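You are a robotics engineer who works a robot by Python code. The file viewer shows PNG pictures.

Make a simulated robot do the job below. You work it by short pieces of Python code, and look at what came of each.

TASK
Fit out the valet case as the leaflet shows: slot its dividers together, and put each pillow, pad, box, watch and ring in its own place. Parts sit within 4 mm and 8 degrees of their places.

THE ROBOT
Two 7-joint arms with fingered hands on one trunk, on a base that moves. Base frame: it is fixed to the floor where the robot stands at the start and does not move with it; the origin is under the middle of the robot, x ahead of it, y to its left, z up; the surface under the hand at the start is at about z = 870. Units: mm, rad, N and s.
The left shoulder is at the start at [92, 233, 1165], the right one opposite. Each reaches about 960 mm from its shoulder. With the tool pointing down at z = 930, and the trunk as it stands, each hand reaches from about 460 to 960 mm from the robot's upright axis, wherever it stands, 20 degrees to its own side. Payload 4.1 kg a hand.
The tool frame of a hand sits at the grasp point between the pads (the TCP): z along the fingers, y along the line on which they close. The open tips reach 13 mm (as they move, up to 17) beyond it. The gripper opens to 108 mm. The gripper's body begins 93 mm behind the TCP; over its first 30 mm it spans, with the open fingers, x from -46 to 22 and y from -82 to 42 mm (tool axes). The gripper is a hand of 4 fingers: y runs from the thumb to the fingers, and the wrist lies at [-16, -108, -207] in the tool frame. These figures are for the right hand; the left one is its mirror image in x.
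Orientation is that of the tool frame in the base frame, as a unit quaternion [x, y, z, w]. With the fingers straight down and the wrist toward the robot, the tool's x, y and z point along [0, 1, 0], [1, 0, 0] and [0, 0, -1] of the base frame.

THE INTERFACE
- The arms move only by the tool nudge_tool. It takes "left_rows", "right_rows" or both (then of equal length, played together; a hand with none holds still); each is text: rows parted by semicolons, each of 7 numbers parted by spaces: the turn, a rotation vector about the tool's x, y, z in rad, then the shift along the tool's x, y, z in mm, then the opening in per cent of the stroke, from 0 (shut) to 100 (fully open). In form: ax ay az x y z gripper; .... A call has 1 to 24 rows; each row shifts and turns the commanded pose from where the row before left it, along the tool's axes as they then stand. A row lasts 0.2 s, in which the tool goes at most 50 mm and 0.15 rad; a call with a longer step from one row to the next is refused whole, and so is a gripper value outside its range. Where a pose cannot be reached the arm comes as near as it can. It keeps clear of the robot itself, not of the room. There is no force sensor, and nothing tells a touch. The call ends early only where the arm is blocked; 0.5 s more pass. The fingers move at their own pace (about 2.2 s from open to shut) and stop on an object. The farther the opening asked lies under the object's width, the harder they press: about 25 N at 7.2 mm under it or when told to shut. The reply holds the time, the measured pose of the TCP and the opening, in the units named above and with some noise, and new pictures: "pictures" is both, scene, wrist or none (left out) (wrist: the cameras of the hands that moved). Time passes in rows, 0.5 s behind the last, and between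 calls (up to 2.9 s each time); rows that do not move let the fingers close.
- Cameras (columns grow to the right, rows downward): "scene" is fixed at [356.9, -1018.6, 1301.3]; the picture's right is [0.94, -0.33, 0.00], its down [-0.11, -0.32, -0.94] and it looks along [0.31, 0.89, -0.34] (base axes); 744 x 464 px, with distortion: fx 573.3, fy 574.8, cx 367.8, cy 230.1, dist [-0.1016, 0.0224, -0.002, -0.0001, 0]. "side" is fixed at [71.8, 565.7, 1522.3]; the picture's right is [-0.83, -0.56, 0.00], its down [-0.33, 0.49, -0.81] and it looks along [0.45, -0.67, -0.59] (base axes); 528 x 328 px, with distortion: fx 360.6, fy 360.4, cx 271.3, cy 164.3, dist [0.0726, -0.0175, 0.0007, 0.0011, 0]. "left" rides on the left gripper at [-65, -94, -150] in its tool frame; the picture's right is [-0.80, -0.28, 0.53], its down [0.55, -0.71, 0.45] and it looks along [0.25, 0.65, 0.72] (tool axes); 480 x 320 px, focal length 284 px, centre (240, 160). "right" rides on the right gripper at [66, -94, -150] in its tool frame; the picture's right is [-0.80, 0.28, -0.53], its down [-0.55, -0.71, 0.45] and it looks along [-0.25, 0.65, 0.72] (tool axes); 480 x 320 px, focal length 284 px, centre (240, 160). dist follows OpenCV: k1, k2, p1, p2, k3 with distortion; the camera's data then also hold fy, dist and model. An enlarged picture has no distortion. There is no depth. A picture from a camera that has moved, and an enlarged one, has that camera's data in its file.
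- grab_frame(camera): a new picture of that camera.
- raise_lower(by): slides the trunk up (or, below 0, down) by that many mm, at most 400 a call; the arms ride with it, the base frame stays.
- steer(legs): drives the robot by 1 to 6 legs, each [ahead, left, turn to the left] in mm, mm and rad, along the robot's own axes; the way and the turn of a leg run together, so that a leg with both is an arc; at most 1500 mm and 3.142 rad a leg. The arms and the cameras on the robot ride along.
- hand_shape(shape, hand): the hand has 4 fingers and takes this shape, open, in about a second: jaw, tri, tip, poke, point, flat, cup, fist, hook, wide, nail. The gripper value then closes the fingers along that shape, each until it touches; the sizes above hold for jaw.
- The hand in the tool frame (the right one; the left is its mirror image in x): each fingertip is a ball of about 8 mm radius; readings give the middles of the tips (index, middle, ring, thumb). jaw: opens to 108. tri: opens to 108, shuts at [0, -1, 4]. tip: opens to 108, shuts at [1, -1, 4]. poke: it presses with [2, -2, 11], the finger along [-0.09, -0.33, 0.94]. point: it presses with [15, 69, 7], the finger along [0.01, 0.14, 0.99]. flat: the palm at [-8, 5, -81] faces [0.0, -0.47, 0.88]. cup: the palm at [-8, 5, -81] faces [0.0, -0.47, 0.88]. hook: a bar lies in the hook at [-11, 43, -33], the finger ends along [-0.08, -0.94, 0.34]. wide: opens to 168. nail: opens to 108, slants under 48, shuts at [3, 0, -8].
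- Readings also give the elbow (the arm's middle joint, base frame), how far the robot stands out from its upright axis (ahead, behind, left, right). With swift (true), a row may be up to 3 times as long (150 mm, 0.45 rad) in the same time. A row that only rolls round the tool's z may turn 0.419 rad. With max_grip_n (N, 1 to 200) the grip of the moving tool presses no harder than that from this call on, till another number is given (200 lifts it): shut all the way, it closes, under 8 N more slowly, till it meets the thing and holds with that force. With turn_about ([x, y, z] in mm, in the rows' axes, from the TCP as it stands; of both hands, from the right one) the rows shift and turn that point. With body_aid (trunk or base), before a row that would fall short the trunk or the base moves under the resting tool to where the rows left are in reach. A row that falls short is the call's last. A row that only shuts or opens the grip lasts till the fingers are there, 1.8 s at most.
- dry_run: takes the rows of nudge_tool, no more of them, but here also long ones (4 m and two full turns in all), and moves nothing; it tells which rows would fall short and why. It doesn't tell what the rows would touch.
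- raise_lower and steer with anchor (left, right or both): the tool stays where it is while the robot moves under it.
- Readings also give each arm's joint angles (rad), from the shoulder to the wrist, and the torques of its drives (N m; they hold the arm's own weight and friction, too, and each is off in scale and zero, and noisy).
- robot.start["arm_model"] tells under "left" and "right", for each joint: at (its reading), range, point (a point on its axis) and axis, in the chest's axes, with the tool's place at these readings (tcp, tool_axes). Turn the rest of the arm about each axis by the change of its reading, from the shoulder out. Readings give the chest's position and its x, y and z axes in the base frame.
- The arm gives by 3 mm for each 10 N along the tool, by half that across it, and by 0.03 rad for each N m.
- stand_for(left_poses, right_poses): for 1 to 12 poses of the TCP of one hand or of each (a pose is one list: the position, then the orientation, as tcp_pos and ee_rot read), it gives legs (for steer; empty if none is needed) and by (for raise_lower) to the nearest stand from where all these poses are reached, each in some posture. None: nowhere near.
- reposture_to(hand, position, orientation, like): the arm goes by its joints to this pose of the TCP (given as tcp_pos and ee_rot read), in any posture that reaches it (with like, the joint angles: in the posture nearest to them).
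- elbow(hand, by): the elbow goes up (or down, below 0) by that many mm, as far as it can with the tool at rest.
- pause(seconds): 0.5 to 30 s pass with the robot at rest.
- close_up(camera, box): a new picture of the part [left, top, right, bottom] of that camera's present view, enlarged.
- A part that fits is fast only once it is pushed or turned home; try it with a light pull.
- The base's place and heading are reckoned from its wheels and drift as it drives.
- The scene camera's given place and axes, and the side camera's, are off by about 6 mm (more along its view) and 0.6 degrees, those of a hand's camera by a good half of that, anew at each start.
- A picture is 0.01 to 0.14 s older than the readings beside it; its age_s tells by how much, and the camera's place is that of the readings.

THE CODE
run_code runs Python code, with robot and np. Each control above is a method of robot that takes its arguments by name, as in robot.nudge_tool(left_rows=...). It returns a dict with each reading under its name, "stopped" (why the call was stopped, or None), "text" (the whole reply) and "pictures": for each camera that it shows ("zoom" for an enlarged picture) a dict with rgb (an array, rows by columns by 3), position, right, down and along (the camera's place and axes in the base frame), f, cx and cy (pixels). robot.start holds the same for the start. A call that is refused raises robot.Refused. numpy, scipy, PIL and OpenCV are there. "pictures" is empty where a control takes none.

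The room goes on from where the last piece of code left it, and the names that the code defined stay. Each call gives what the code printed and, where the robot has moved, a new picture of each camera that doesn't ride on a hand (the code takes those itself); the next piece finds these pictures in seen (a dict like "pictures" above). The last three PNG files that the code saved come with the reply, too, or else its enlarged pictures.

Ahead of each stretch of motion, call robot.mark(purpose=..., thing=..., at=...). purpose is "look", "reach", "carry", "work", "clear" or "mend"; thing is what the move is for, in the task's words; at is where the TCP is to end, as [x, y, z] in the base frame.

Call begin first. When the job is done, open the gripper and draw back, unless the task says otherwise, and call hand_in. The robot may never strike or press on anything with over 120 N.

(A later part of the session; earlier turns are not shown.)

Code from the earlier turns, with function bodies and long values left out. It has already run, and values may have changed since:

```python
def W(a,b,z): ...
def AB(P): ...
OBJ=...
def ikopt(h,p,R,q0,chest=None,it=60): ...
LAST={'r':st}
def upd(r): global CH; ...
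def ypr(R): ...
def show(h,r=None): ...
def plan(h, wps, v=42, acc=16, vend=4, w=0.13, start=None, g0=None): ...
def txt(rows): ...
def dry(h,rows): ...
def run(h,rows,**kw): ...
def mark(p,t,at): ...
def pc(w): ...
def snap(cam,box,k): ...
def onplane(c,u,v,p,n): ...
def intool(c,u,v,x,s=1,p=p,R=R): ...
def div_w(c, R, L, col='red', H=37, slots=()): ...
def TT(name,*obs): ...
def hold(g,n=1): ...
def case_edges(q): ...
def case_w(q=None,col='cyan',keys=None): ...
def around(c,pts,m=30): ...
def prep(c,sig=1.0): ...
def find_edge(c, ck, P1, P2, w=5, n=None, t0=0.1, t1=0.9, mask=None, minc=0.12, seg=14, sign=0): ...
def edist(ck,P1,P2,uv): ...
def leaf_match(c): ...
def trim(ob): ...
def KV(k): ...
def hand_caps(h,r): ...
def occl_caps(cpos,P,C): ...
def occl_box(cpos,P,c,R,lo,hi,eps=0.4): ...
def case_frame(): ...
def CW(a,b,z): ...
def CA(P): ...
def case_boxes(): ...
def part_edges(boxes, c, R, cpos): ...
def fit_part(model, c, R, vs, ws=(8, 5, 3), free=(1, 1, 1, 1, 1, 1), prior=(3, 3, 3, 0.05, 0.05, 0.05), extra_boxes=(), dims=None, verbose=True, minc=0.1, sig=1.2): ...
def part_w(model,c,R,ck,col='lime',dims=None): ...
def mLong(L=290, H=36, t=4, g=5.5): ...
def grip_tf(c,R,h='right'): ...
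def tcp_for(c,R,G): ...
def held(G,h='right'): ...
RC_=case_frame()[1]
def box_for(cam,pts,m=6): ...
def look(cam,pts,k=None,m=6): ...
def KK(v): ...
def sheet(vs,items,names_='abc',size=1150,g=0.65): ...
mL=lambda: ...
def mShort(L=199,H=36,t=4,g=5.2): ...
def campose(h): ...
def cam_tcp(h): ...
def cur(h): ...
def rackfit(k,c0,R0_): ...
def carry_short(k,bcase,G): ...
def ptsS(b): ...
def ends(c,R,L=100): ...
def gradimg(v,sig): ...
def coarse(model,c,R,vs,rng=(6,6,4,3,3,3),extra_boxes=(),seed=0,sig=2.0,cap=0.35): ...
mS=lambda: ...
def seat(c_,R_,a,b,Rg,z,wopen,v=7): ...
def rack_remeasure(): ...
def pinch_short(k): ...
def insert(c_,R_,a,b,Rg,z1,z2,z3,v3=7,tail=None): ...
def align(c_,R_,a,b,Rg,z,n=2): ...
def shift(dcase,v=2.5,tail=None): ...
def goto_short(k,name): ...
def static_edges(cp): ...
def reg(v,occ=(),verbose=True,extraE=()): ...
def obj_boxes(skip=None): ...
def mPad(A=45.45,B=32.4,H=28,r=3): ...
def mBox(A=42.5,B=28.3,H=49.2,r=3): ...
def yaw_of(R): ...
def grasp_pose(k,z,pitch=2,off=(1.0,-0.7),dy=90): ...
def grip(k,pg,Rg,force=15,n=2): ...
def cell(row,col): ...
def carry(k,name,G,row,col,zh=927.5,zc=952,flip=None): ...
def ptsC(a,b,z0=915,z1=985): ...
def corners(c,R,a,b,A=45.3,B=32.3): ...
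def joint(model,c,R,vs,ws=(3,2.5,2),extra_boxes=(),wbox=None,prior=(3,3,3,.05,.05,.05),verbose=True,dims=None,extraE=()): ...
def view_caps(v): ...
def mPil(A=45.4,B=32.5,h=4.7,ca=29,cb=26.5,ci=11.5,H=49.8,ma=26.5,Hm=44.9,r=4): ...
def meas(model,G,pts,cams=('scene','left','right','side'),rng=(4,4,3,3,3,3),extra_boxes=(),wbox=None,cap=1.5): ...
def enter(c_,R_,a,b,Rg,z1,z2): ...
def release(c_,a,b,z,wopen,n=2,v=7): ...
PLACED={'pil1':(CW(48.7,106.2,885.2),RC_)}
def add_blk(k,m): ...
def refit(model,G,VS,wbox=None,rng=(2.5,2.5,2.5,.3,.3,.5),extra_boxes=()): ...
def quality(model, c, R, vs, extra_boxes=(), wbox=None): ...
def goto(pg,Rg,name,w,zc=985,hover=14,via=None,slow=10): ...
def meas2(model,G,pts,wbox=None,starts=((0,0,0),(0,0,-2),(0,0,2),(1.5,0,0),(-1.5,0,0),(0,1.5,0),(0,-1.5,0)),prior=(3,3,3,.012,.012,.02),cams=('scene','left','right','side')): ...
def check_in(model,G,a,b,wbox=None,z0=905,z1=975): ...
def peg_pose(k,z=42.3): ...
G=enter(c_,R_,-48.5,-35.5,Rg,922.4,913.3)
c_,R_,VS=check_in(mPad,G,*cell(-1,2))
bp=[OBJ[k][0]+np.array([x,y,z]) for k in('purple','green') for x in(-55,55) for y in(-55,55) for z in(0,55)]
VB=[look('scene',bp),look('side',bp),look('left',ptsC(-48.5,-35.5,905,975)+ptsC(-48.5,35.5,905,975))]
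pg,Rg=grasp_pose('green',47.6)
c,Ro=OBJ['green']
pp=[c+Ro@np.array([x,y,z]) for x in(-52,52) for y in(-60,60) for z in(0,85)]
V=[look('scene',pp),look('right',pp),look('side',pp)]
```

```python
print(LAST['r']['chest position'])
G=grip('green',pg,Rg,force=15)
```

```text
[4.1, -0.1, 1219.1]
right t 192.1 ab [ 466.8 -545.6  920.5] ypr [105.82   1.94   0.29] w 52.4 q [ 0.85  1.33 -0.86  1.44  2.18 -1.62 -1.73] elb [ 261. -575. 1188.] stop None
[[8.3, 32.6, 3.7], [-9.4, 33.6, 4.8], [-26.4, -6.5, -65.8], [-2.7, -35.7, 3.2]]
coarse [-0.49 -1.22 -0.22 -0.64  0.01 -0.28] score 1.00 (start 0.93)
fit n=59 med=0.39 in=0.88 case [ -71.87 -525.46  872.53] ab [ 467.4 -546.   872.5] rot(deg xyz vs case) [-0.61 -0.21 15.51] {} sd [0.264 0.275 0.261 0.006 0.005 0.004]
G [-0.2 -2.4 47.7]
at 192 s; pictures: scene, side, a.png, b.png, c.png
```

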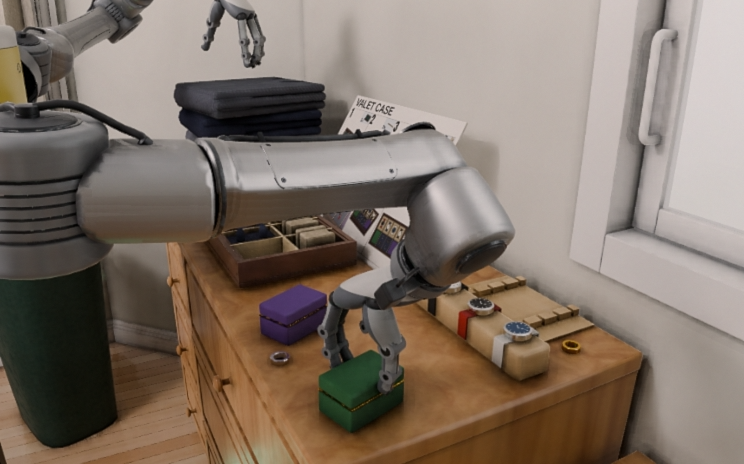

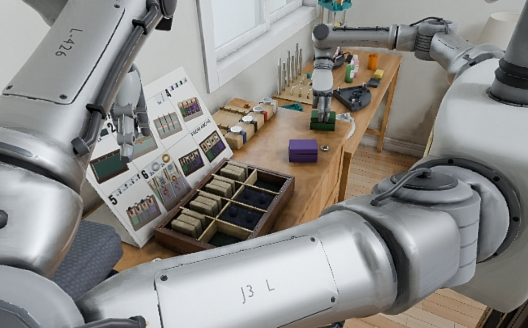

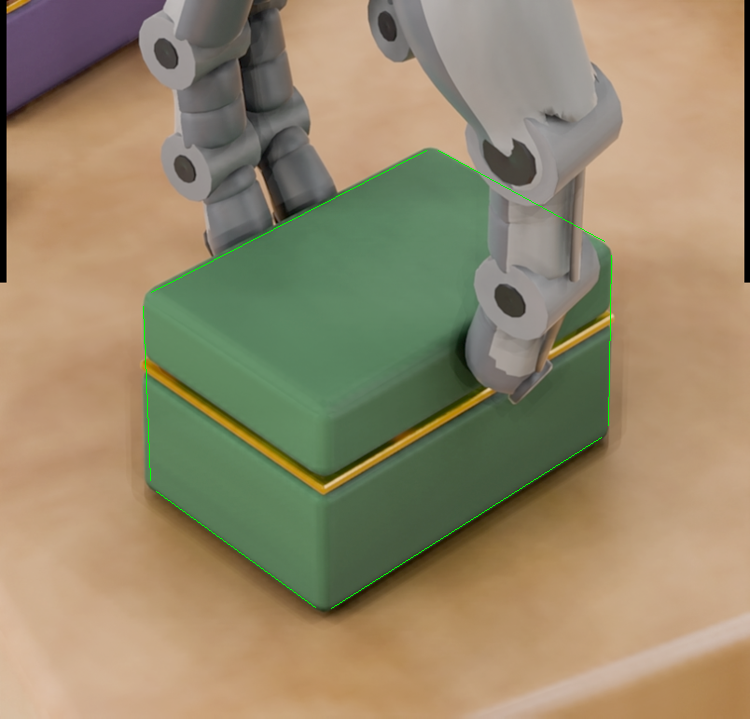

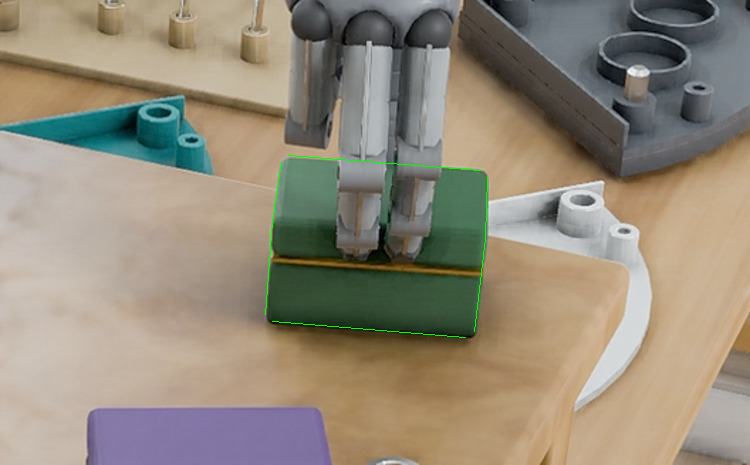

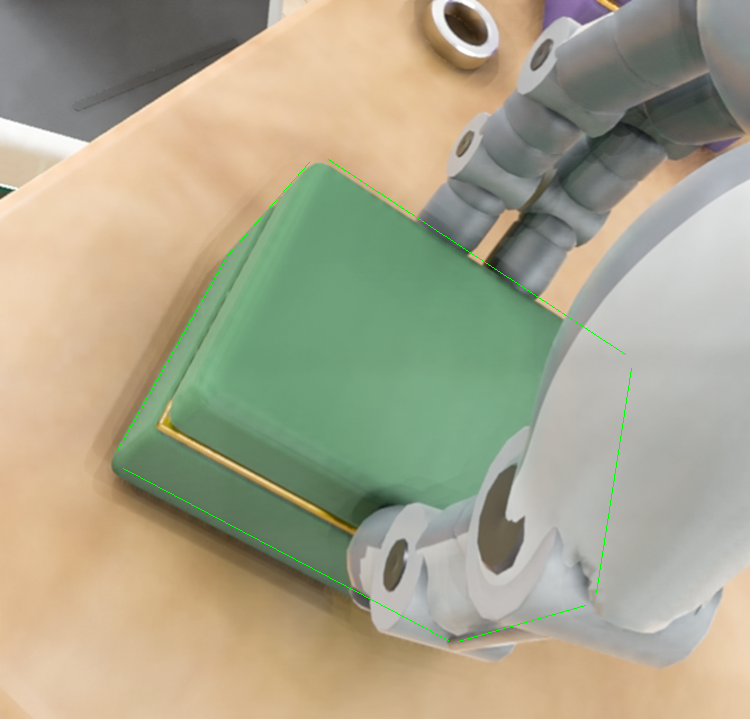

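```python
OBJ.pop('green'); a,b=cell(-1,0)
mark('carry','green box',CW(a,b,933.5))
shift([[0,0,12]],v=7)
c,R=held(G); pp=[c+R@np.array([x,y,z]) for x in(-52,52) for y in(-45,45) for z in(-15,65)]
V=[look('scene',pp)]; sheet(V,lambda ck:part_w(mBox,c,R,ck),size=600)
```

```text
right t 193.0 ab [ 465.2 -545.4  932.7] ypr [105.82   1.94   0.29] w 52.4 q [ 0.86  1.34 -0.85  1.45  2.19 -1.63 -1.72] elb [ 260. -578. 1196.] stop None
at 193 s; pictures: scene, side, a.png
```

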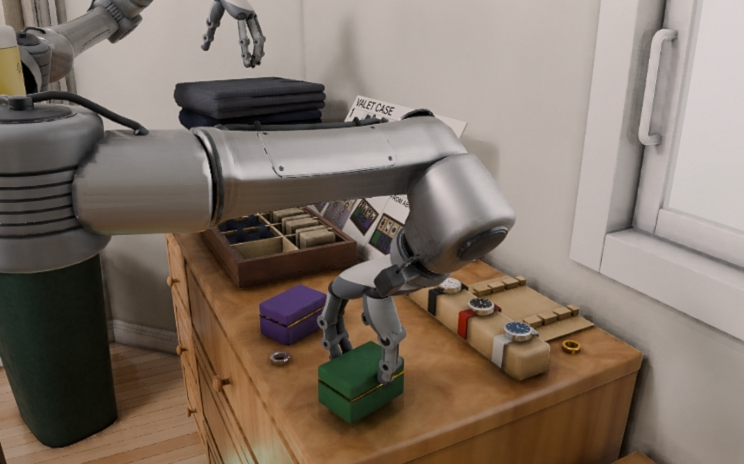

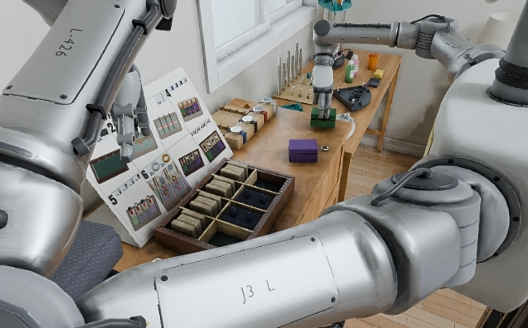

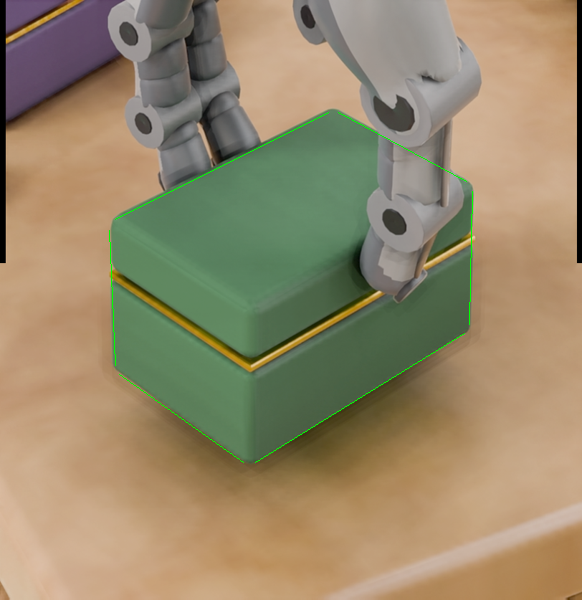

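```python
Rg=carry('green','green box',G,-1,0,zh=927,zc=956)
c_,R_,VS=meas(mBox,G,ptsC(*cell(-1,0),905,990),rng=(3,3,3,3,3,3))
print(quality(mBox,c_,R_,VS)); print(LAST['r']['right_fingertips'])
sheet(VS[:3],lambda ck:part_w(mBox,c_,R_,ck),size=900)
```

```text
[483.5  86.4 974.7] [90.4  2.5  0.5]
23 every row is in reach

right t 198.8 ab [479.   86.2 975. ] ypr [90.64  2.66  0.25] w 51.6 q [ 1.29  0.48 -1.2   2.03  1.37 -0.98  0.04] elb [ 459. -301. 1150.] stop None
pred [-51.71 106.74 926.92] [ 0.17 -0.2   0.2 ]
coarse [ 0.74 -0.7  -0.04  0.4   0.22  0.06] score 0.68 (start 0.43)
joint [-51.19 105.54 926.3 ] [-0.84  0.56  0.49] {'scene': (23, 0.39), 'left': (14, 0.61), 'right': (30, 0.37), 'side': (6, 0.39)} {'left': (207, [0.3, -0.2, 0.3]), 'right': (62, [-0.0, -0.3, 1.0])} {}
(1.5044012050785773, {'scene': 1.22, 'left': 0.75, 'right': 2.41, 'side': 1.36})
[[8.3, 32.6, 3.7], [-10.1, 33.7, 4.4], [-26.8, -3.1, -70.7], [-2.7, -35.7, 3.2]]
at 199 s; pictures: scene, side, a.png, b.png, c.png
```

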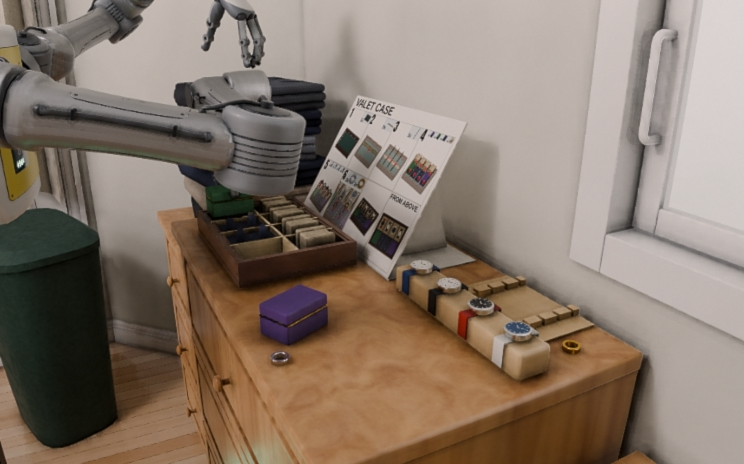

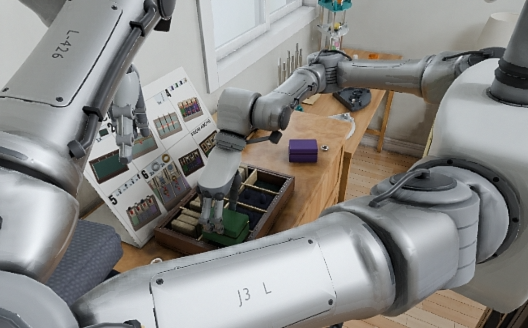

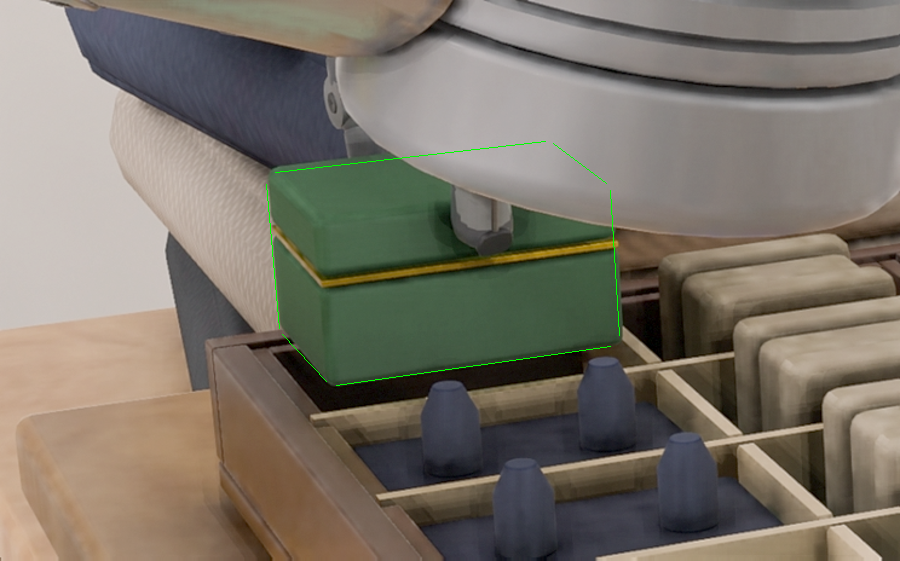

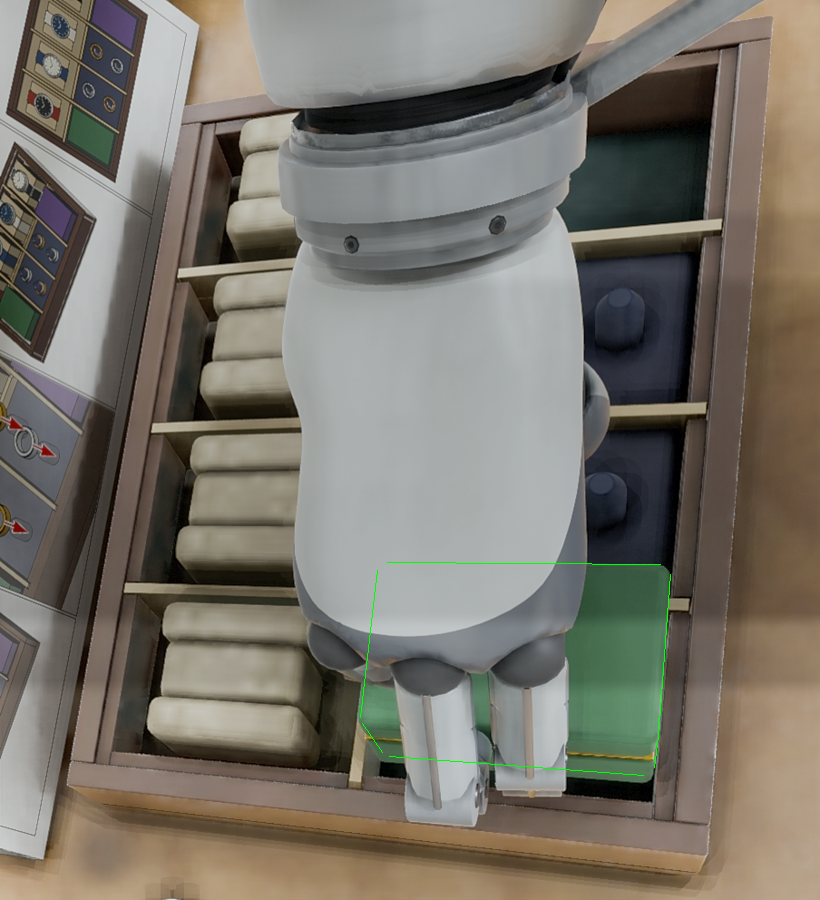

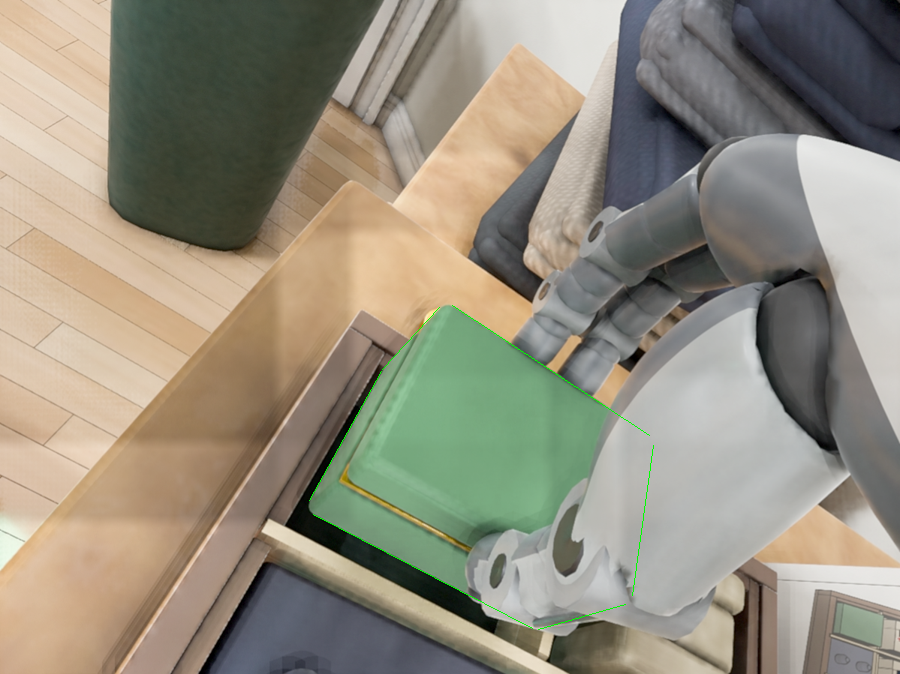

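```python
G=grip_tf(c_,R_)
p,R=cur('right')
rows,_,_=plan('right',[dict(p=p+RC_@np.array([2.7,0.3,-2.5]),R=R,r=1,v=3),dict(p=p+RC_@np.array([2.7,0.3,-12]),r=0,v=4),dict(p=p+RC_@np.array([2.7,0.3,-39.5]),v=8)],vend=2)
run('right',rows)
c,R=held(G); print(CA(c))
pp=ptsC(*cell(-1,0),905,975)
V=[look('scene',pp),look('left',pp),snap('right',[0,20,400,320],3)]
sheet(V,lambda ck:part_w(mBox,c,R,ck),size=800)
```

```text
right t 200.9 ab [483.8  88.3 936.1] ypr [90.52  2.67  0.37] w 50.9 q [ 1.24  0.46 -1.26  2.    1.31 -0.93  0.01] elb [ 456. -300. 1130.] stop None
[-47.40501679 107.14929377 887.86372811]
at 201 s; pictures: scene, side, a.png, b.png, c.png
```

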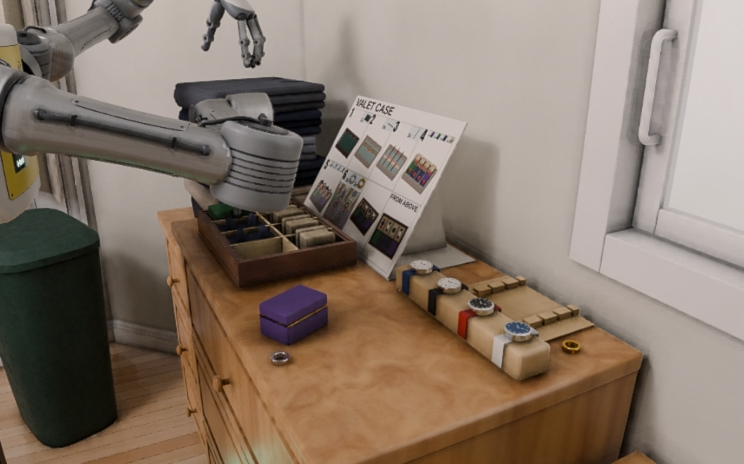

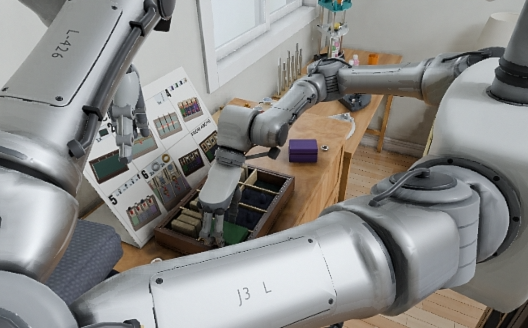

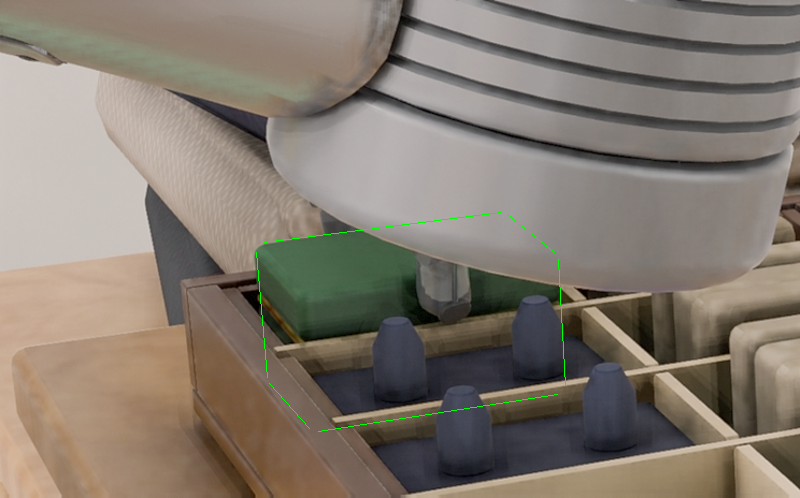

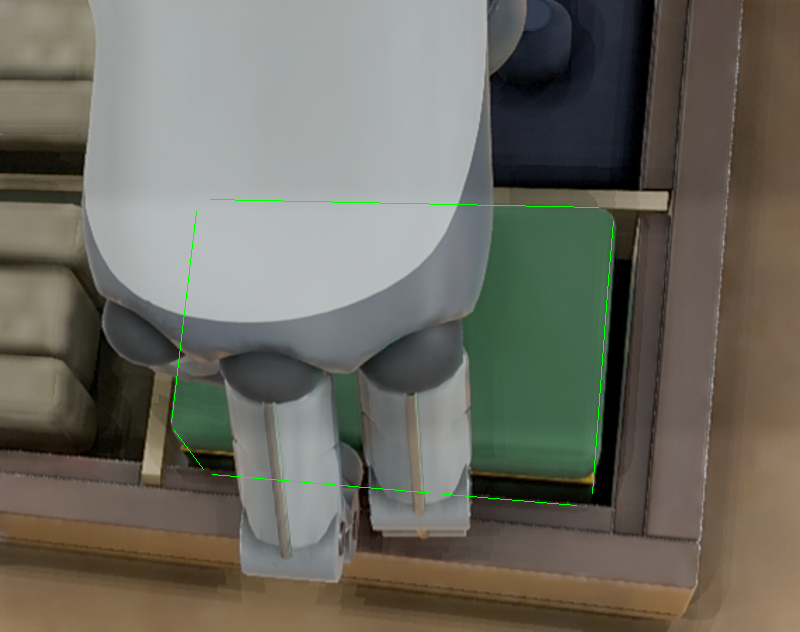

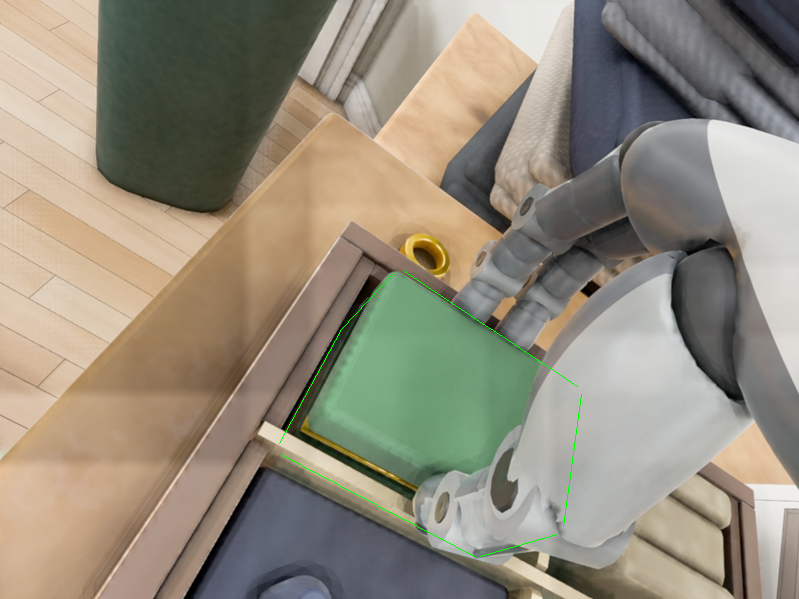

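```python
c_,R_,VS=check_in(mBox,G,*cell(-1,0))
gp=[W(460,184,872)+np.array([x,y,z]) for x in(-22,22) for y in(-22,22) for z in(-5,15)]
VRING3=[look('right',gp,k=6)]; VRING3_full=VS[2]
```

```text
pred [-47.41 107.15 887.86]
joint [-48.22 107.69 887.89] [-0.79  0.93  0.69] {'scene': (3, 0.34), 'left': (8, 1.14), 'right': (18, 0.28), 'side': (4, 0.16)} {'left': (214, [1.0, -0.3, 0.1]), 'right': (70, [-0.0, -0.2, -0.8])} {}
(0.7979799266266844, {'scene': 1.42, 'left': 0.35, 'right': 0.86, 'side': 1.54})
at 201 s; pictures: a.png, b.png, c.png
```

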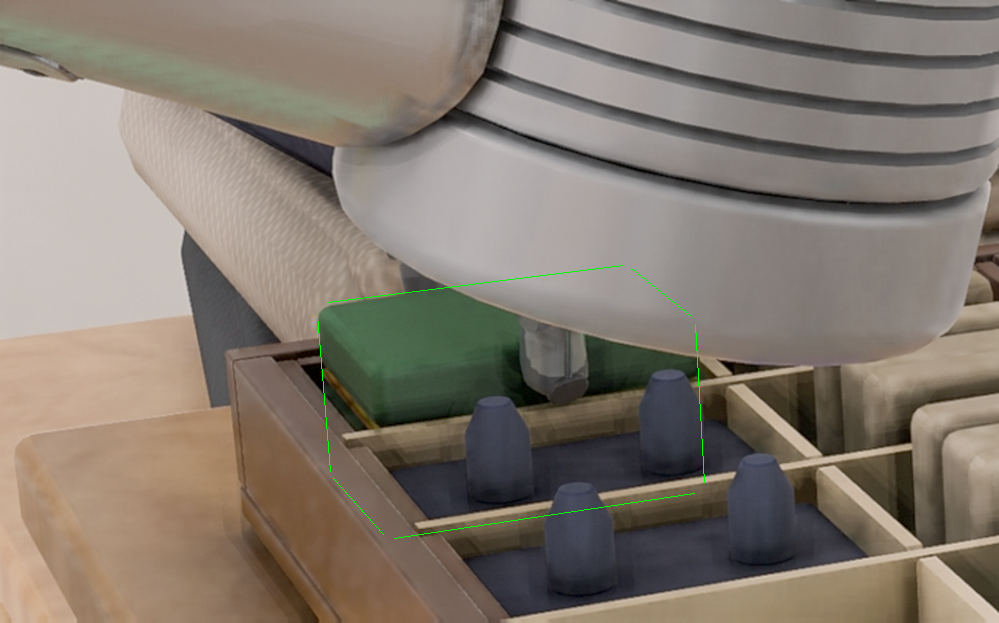

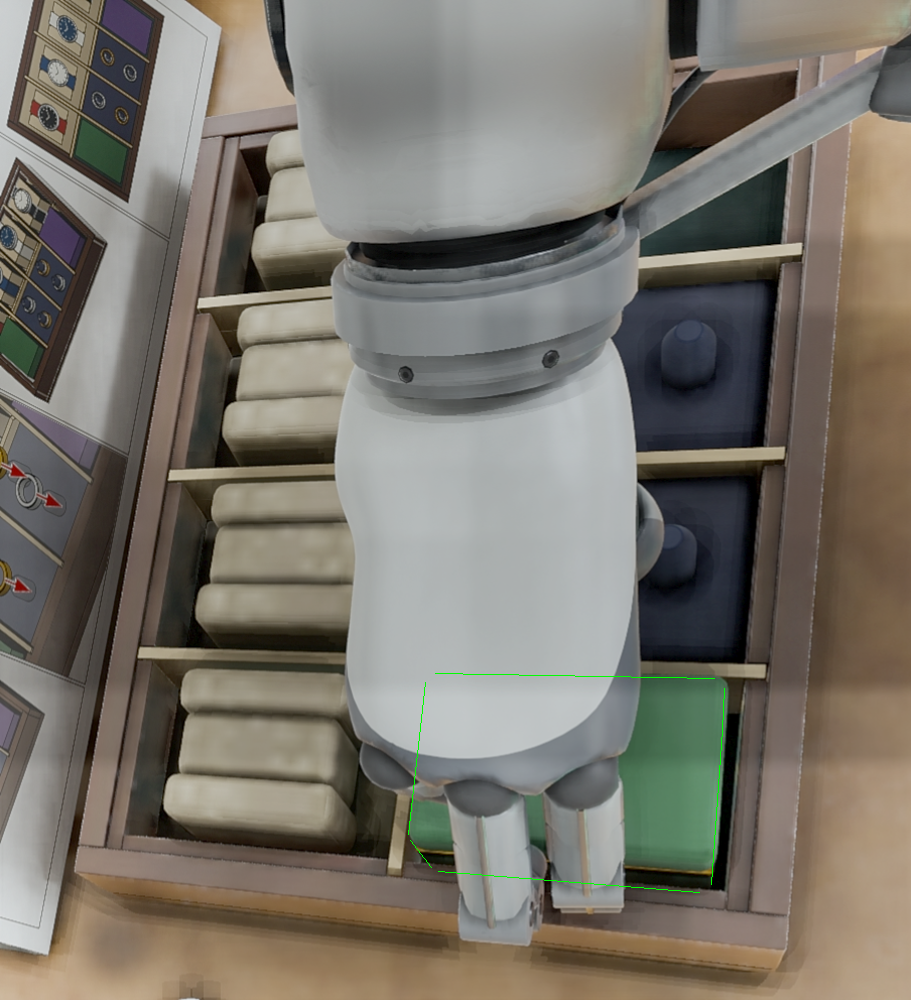

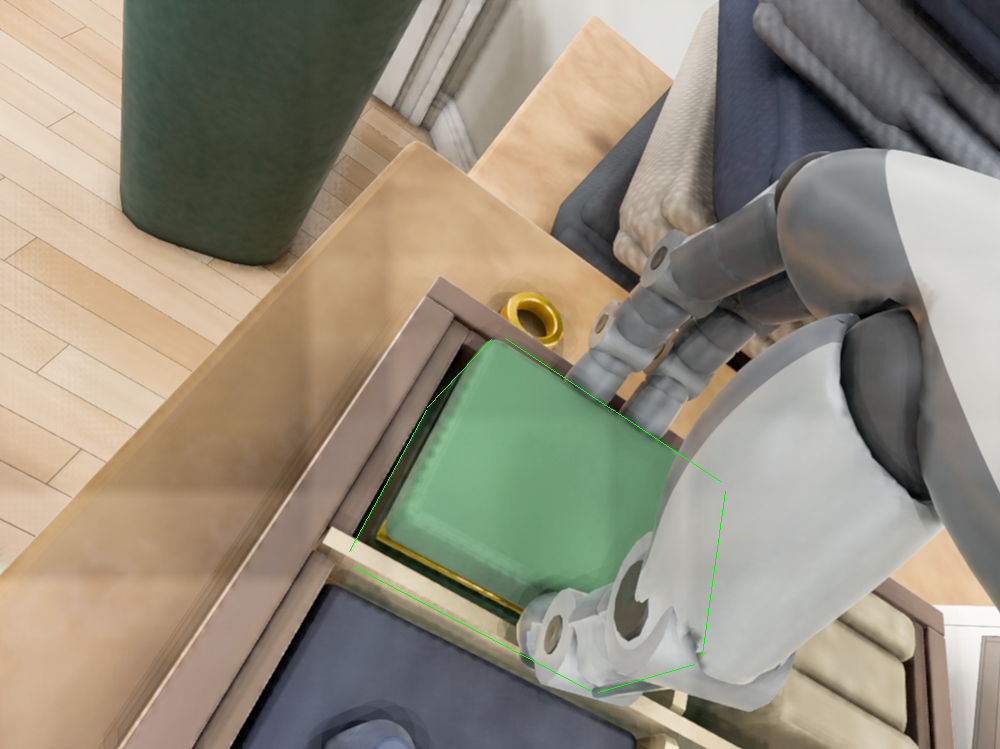

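```python
shift([[-0.7,-1.0,-1.7]],v=2.5,tail=np.vstack([hold(0,1),hold(pc(64),2)]))
PLACED['green']=(CW(-48.5,106.5,885.2),RC_.copy()); add_blk('green',mBox)
pg,Rg=grasp_pose('purple',47.6,off=(1.0,0))
ok=goto(pg,Rg,'purple box',70,zc=980,hover=16)
c,Ro=OBJ['purple']; pp=[c+Ro@np.array([x,y,z]) for x in(-52,52) for y in(-60,60) for z in(0,85)]
V=[look('scene',pp),look('right',pp),look('left',[CW(a,b,z) for a in(-112,112) for b in(-160,160) for z in(905,960)])]
sheet(V,lambda ck:part_w(mBox,c,Ro,ck)+part_w(mBox,*PLACED['green'],ck),size=900)
```

```text
right t 202.8 ab [481.3  85.2 933.4] ypr [90.52  2.67  0.37] w 64.8 q [ 1.24  0.47 -1.26  2.    1.31 -0.93  0.01] elb [ 455. -301. 1127.] stop None
17 every row is in reach

right t 207.3 ab [ 463.2 -337.7  936.4] ypr [115.05   1.99   0.24] w 69.9 q [ 0.97  1.23 -0.95  1.92  2.13 -1.39 -1.35] elb [ 304. -552. 1186.] stop None
err [1.7 0.8 1.2]
at 207 s; pictures: scene, side, a.png, b.png, c.png
```

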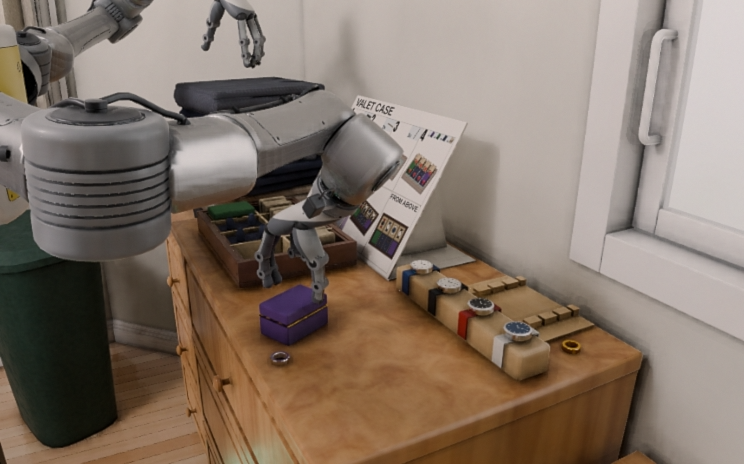

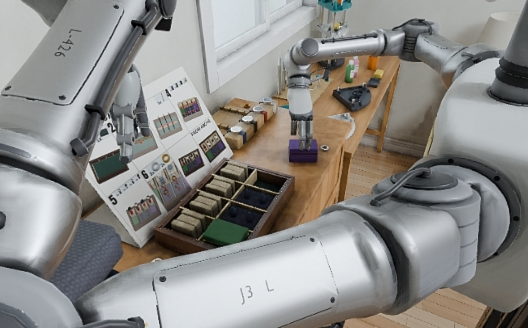

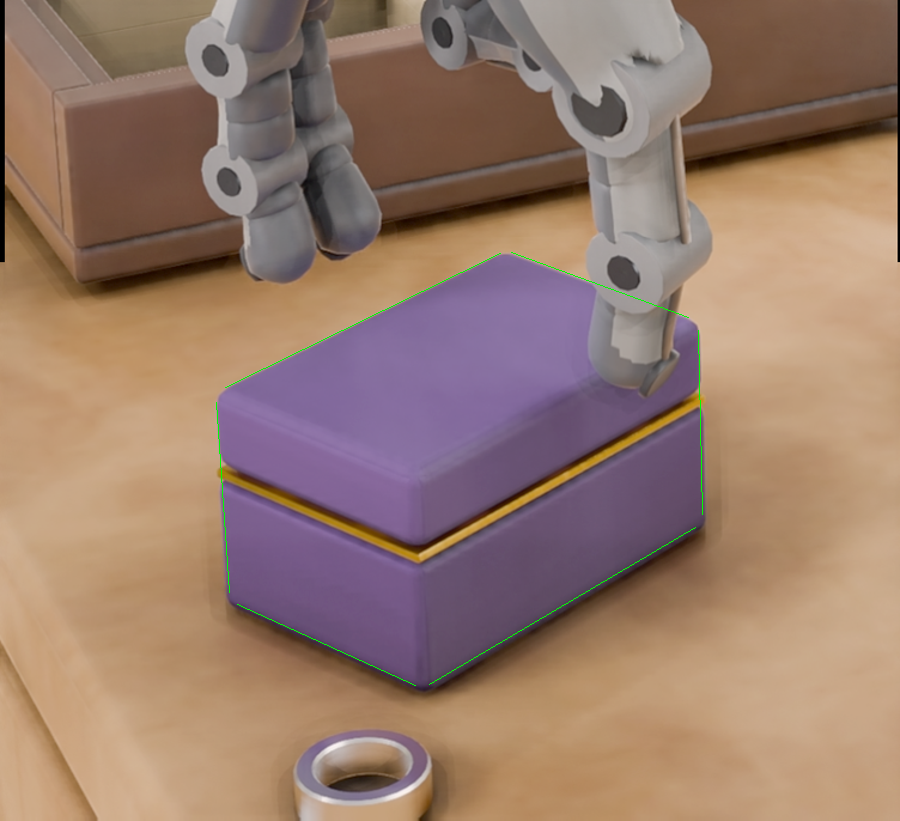

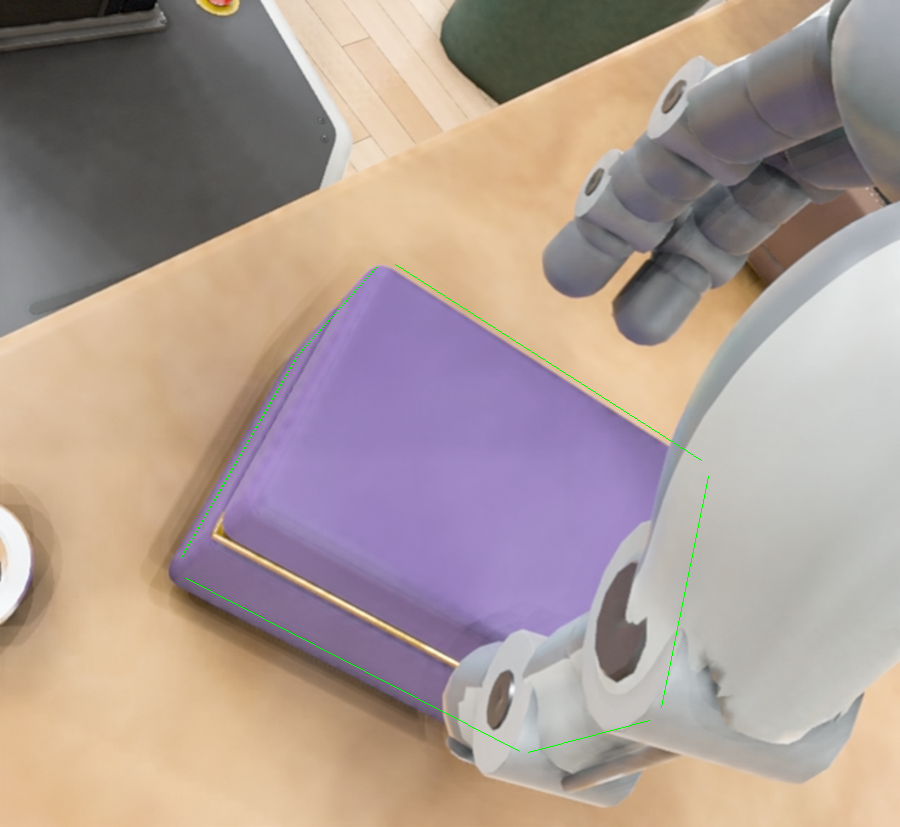

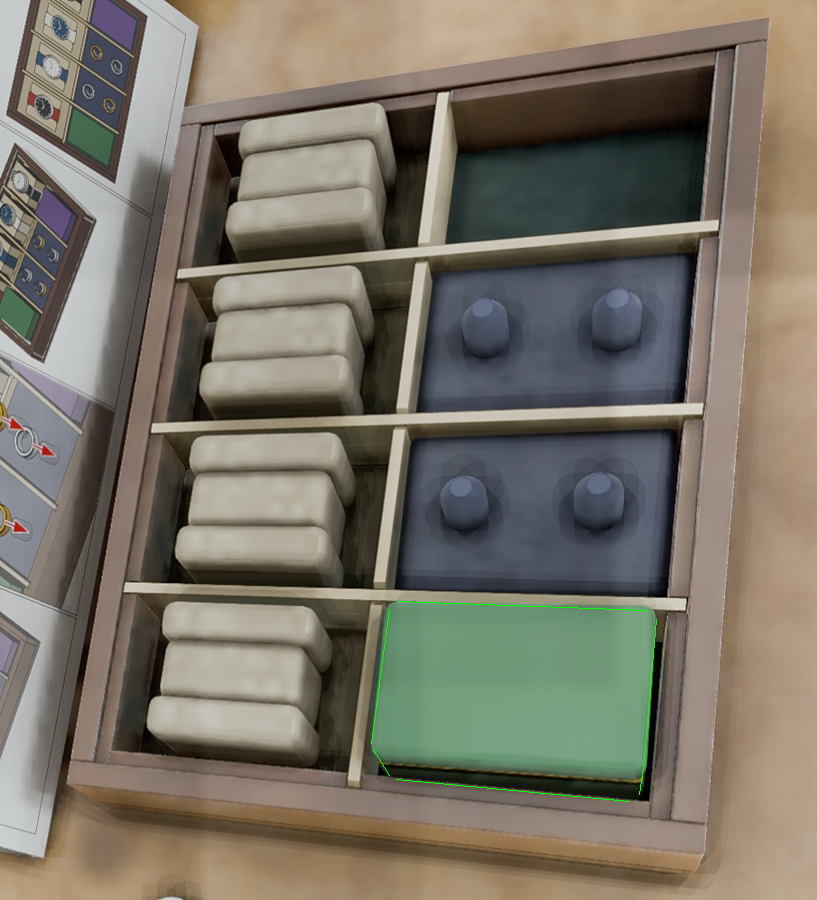

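```python
G=grip('purple',pg,Rg,force=15)
```

```text
right t 209.9 ab [ 462.3 -338.6  920.3] ypr [115.42   1.82  -0.31] w 52.0 q [ 0.94  1.22 -0.96  1.92  2.11 -1.37 -1.38] elb [ 300. -554. 1178.] stop None
[[8.6, 33.9, 3.3], [-9.7, 33.7, 3.2], [-27.4, -7.4, -66.7], [-2.9, -34.5, 3.2]]
coarse [ 0.44  0.61 -0.81  0.22 -0.11 -0.49] score 1.00 (start 1.00)
fit n=51 med=0.45 in=0.96 case [ -75.29 -315.01  871.52] ab [ 461.5 -335.6  871.5] rot(deg xyz vs case) [ 2.98  0.16 24.8 ] {} sd [0.252 0.422 0.187 0.012 0.006 0.007]
G [-0.8  1.1 48.8]
at 210 s; pictures: scene, side, a.png, b.png, c.png
```

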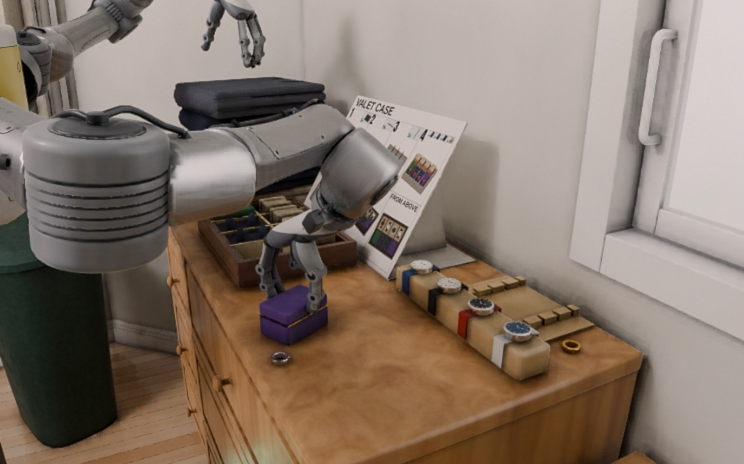

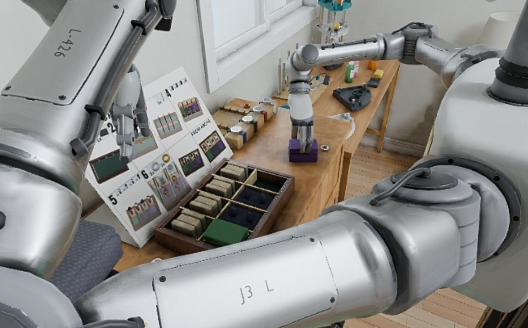

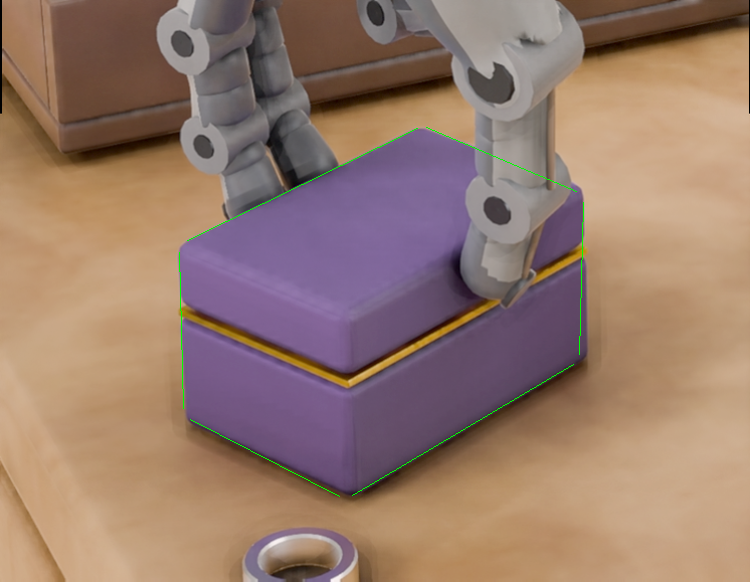

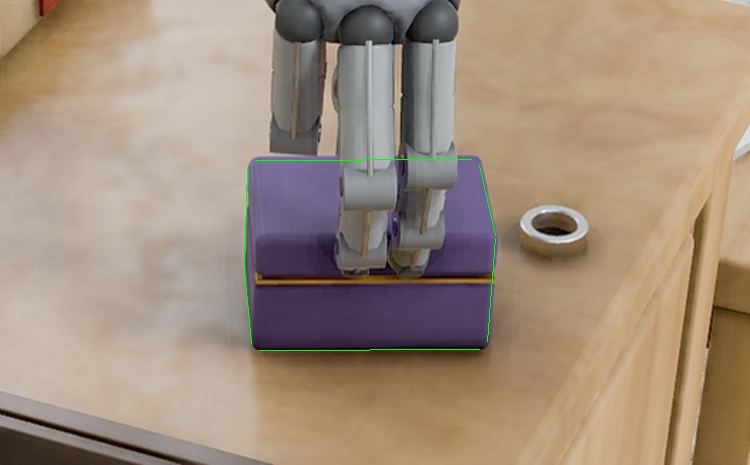

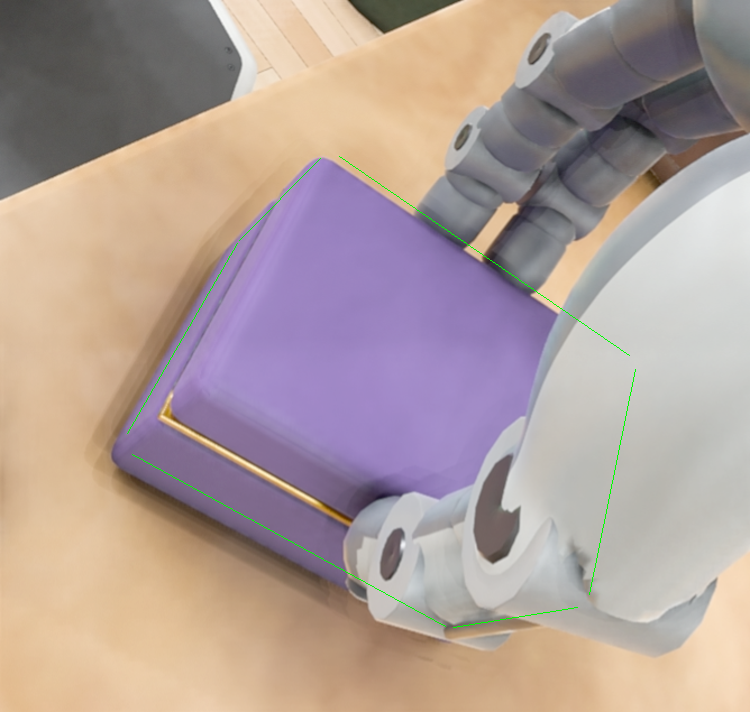

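```python
c,Ro=OBJ.pop('purple'); G=grip_tf(c,Ro); print(G[0]); G=(np.array([G[0][0],-1.8,G[0][2]]),G[1])
Rg=carry('purple','purple box',G,-1,3,zh=927,zc=946)
c_,R_,VS=meas(mBox,G,ptsC(*cell(-1,3),905,990),rng=(3,3,3,3,3,3))
print(quality(mBox,c_,R_,VS)); print(LAST['r']['right_fingertips'])
sheet(VS[:3],lambda ck:part_w(mBox,c_,R_,ck),size=900)
```

```text
[-0.46470827 -1.09503359 47.47148524]
[ 485.  -126.5  974.5] [90.9  1.8 -0.4]
12 every row is in reach

right t 212.8 ab [ 484.2 -126.7  973.9] ypr [ 9.099e+01  1.720e+00 -2.000e-02] w 51.7 q [ 1.15  0.98 -1.09  2.19  1.7  -0.98 -0.38] elb [ 384. -478. 1178.] stop None
pred [ -49.18 -106.42  926.43] [-0.09  0.39  0.14]
coarse [-1.06  1.56 -0.91  0.01  0.6   0.32] score 0.65 (start 0.35)
joint [ -50.8  -104.77  925.57] [0.13 1.68 0.18] {'scene': (31, 0.87), 'left': (29, 0.12), 'right': (20, 0.61), 'side': (26, 0.67)} {'left': (311, [0.4, -0.2, -0.2]), 'right': (116, [0.2, -1.2, 0.6])} {}
(1.463016177119357, {'scene': 0.64, 'left': 2.22, 'right': 1.59, 'side': 1.66})
[[8.6, 33.9, 3.3], [-9.2, 34.3, 3.3], [-27.1, -5.4, -71.8], [-2.9, -34.5, 3.2]]
at 213 s; pictures: scene, side, a.png, b.png, c.png
```

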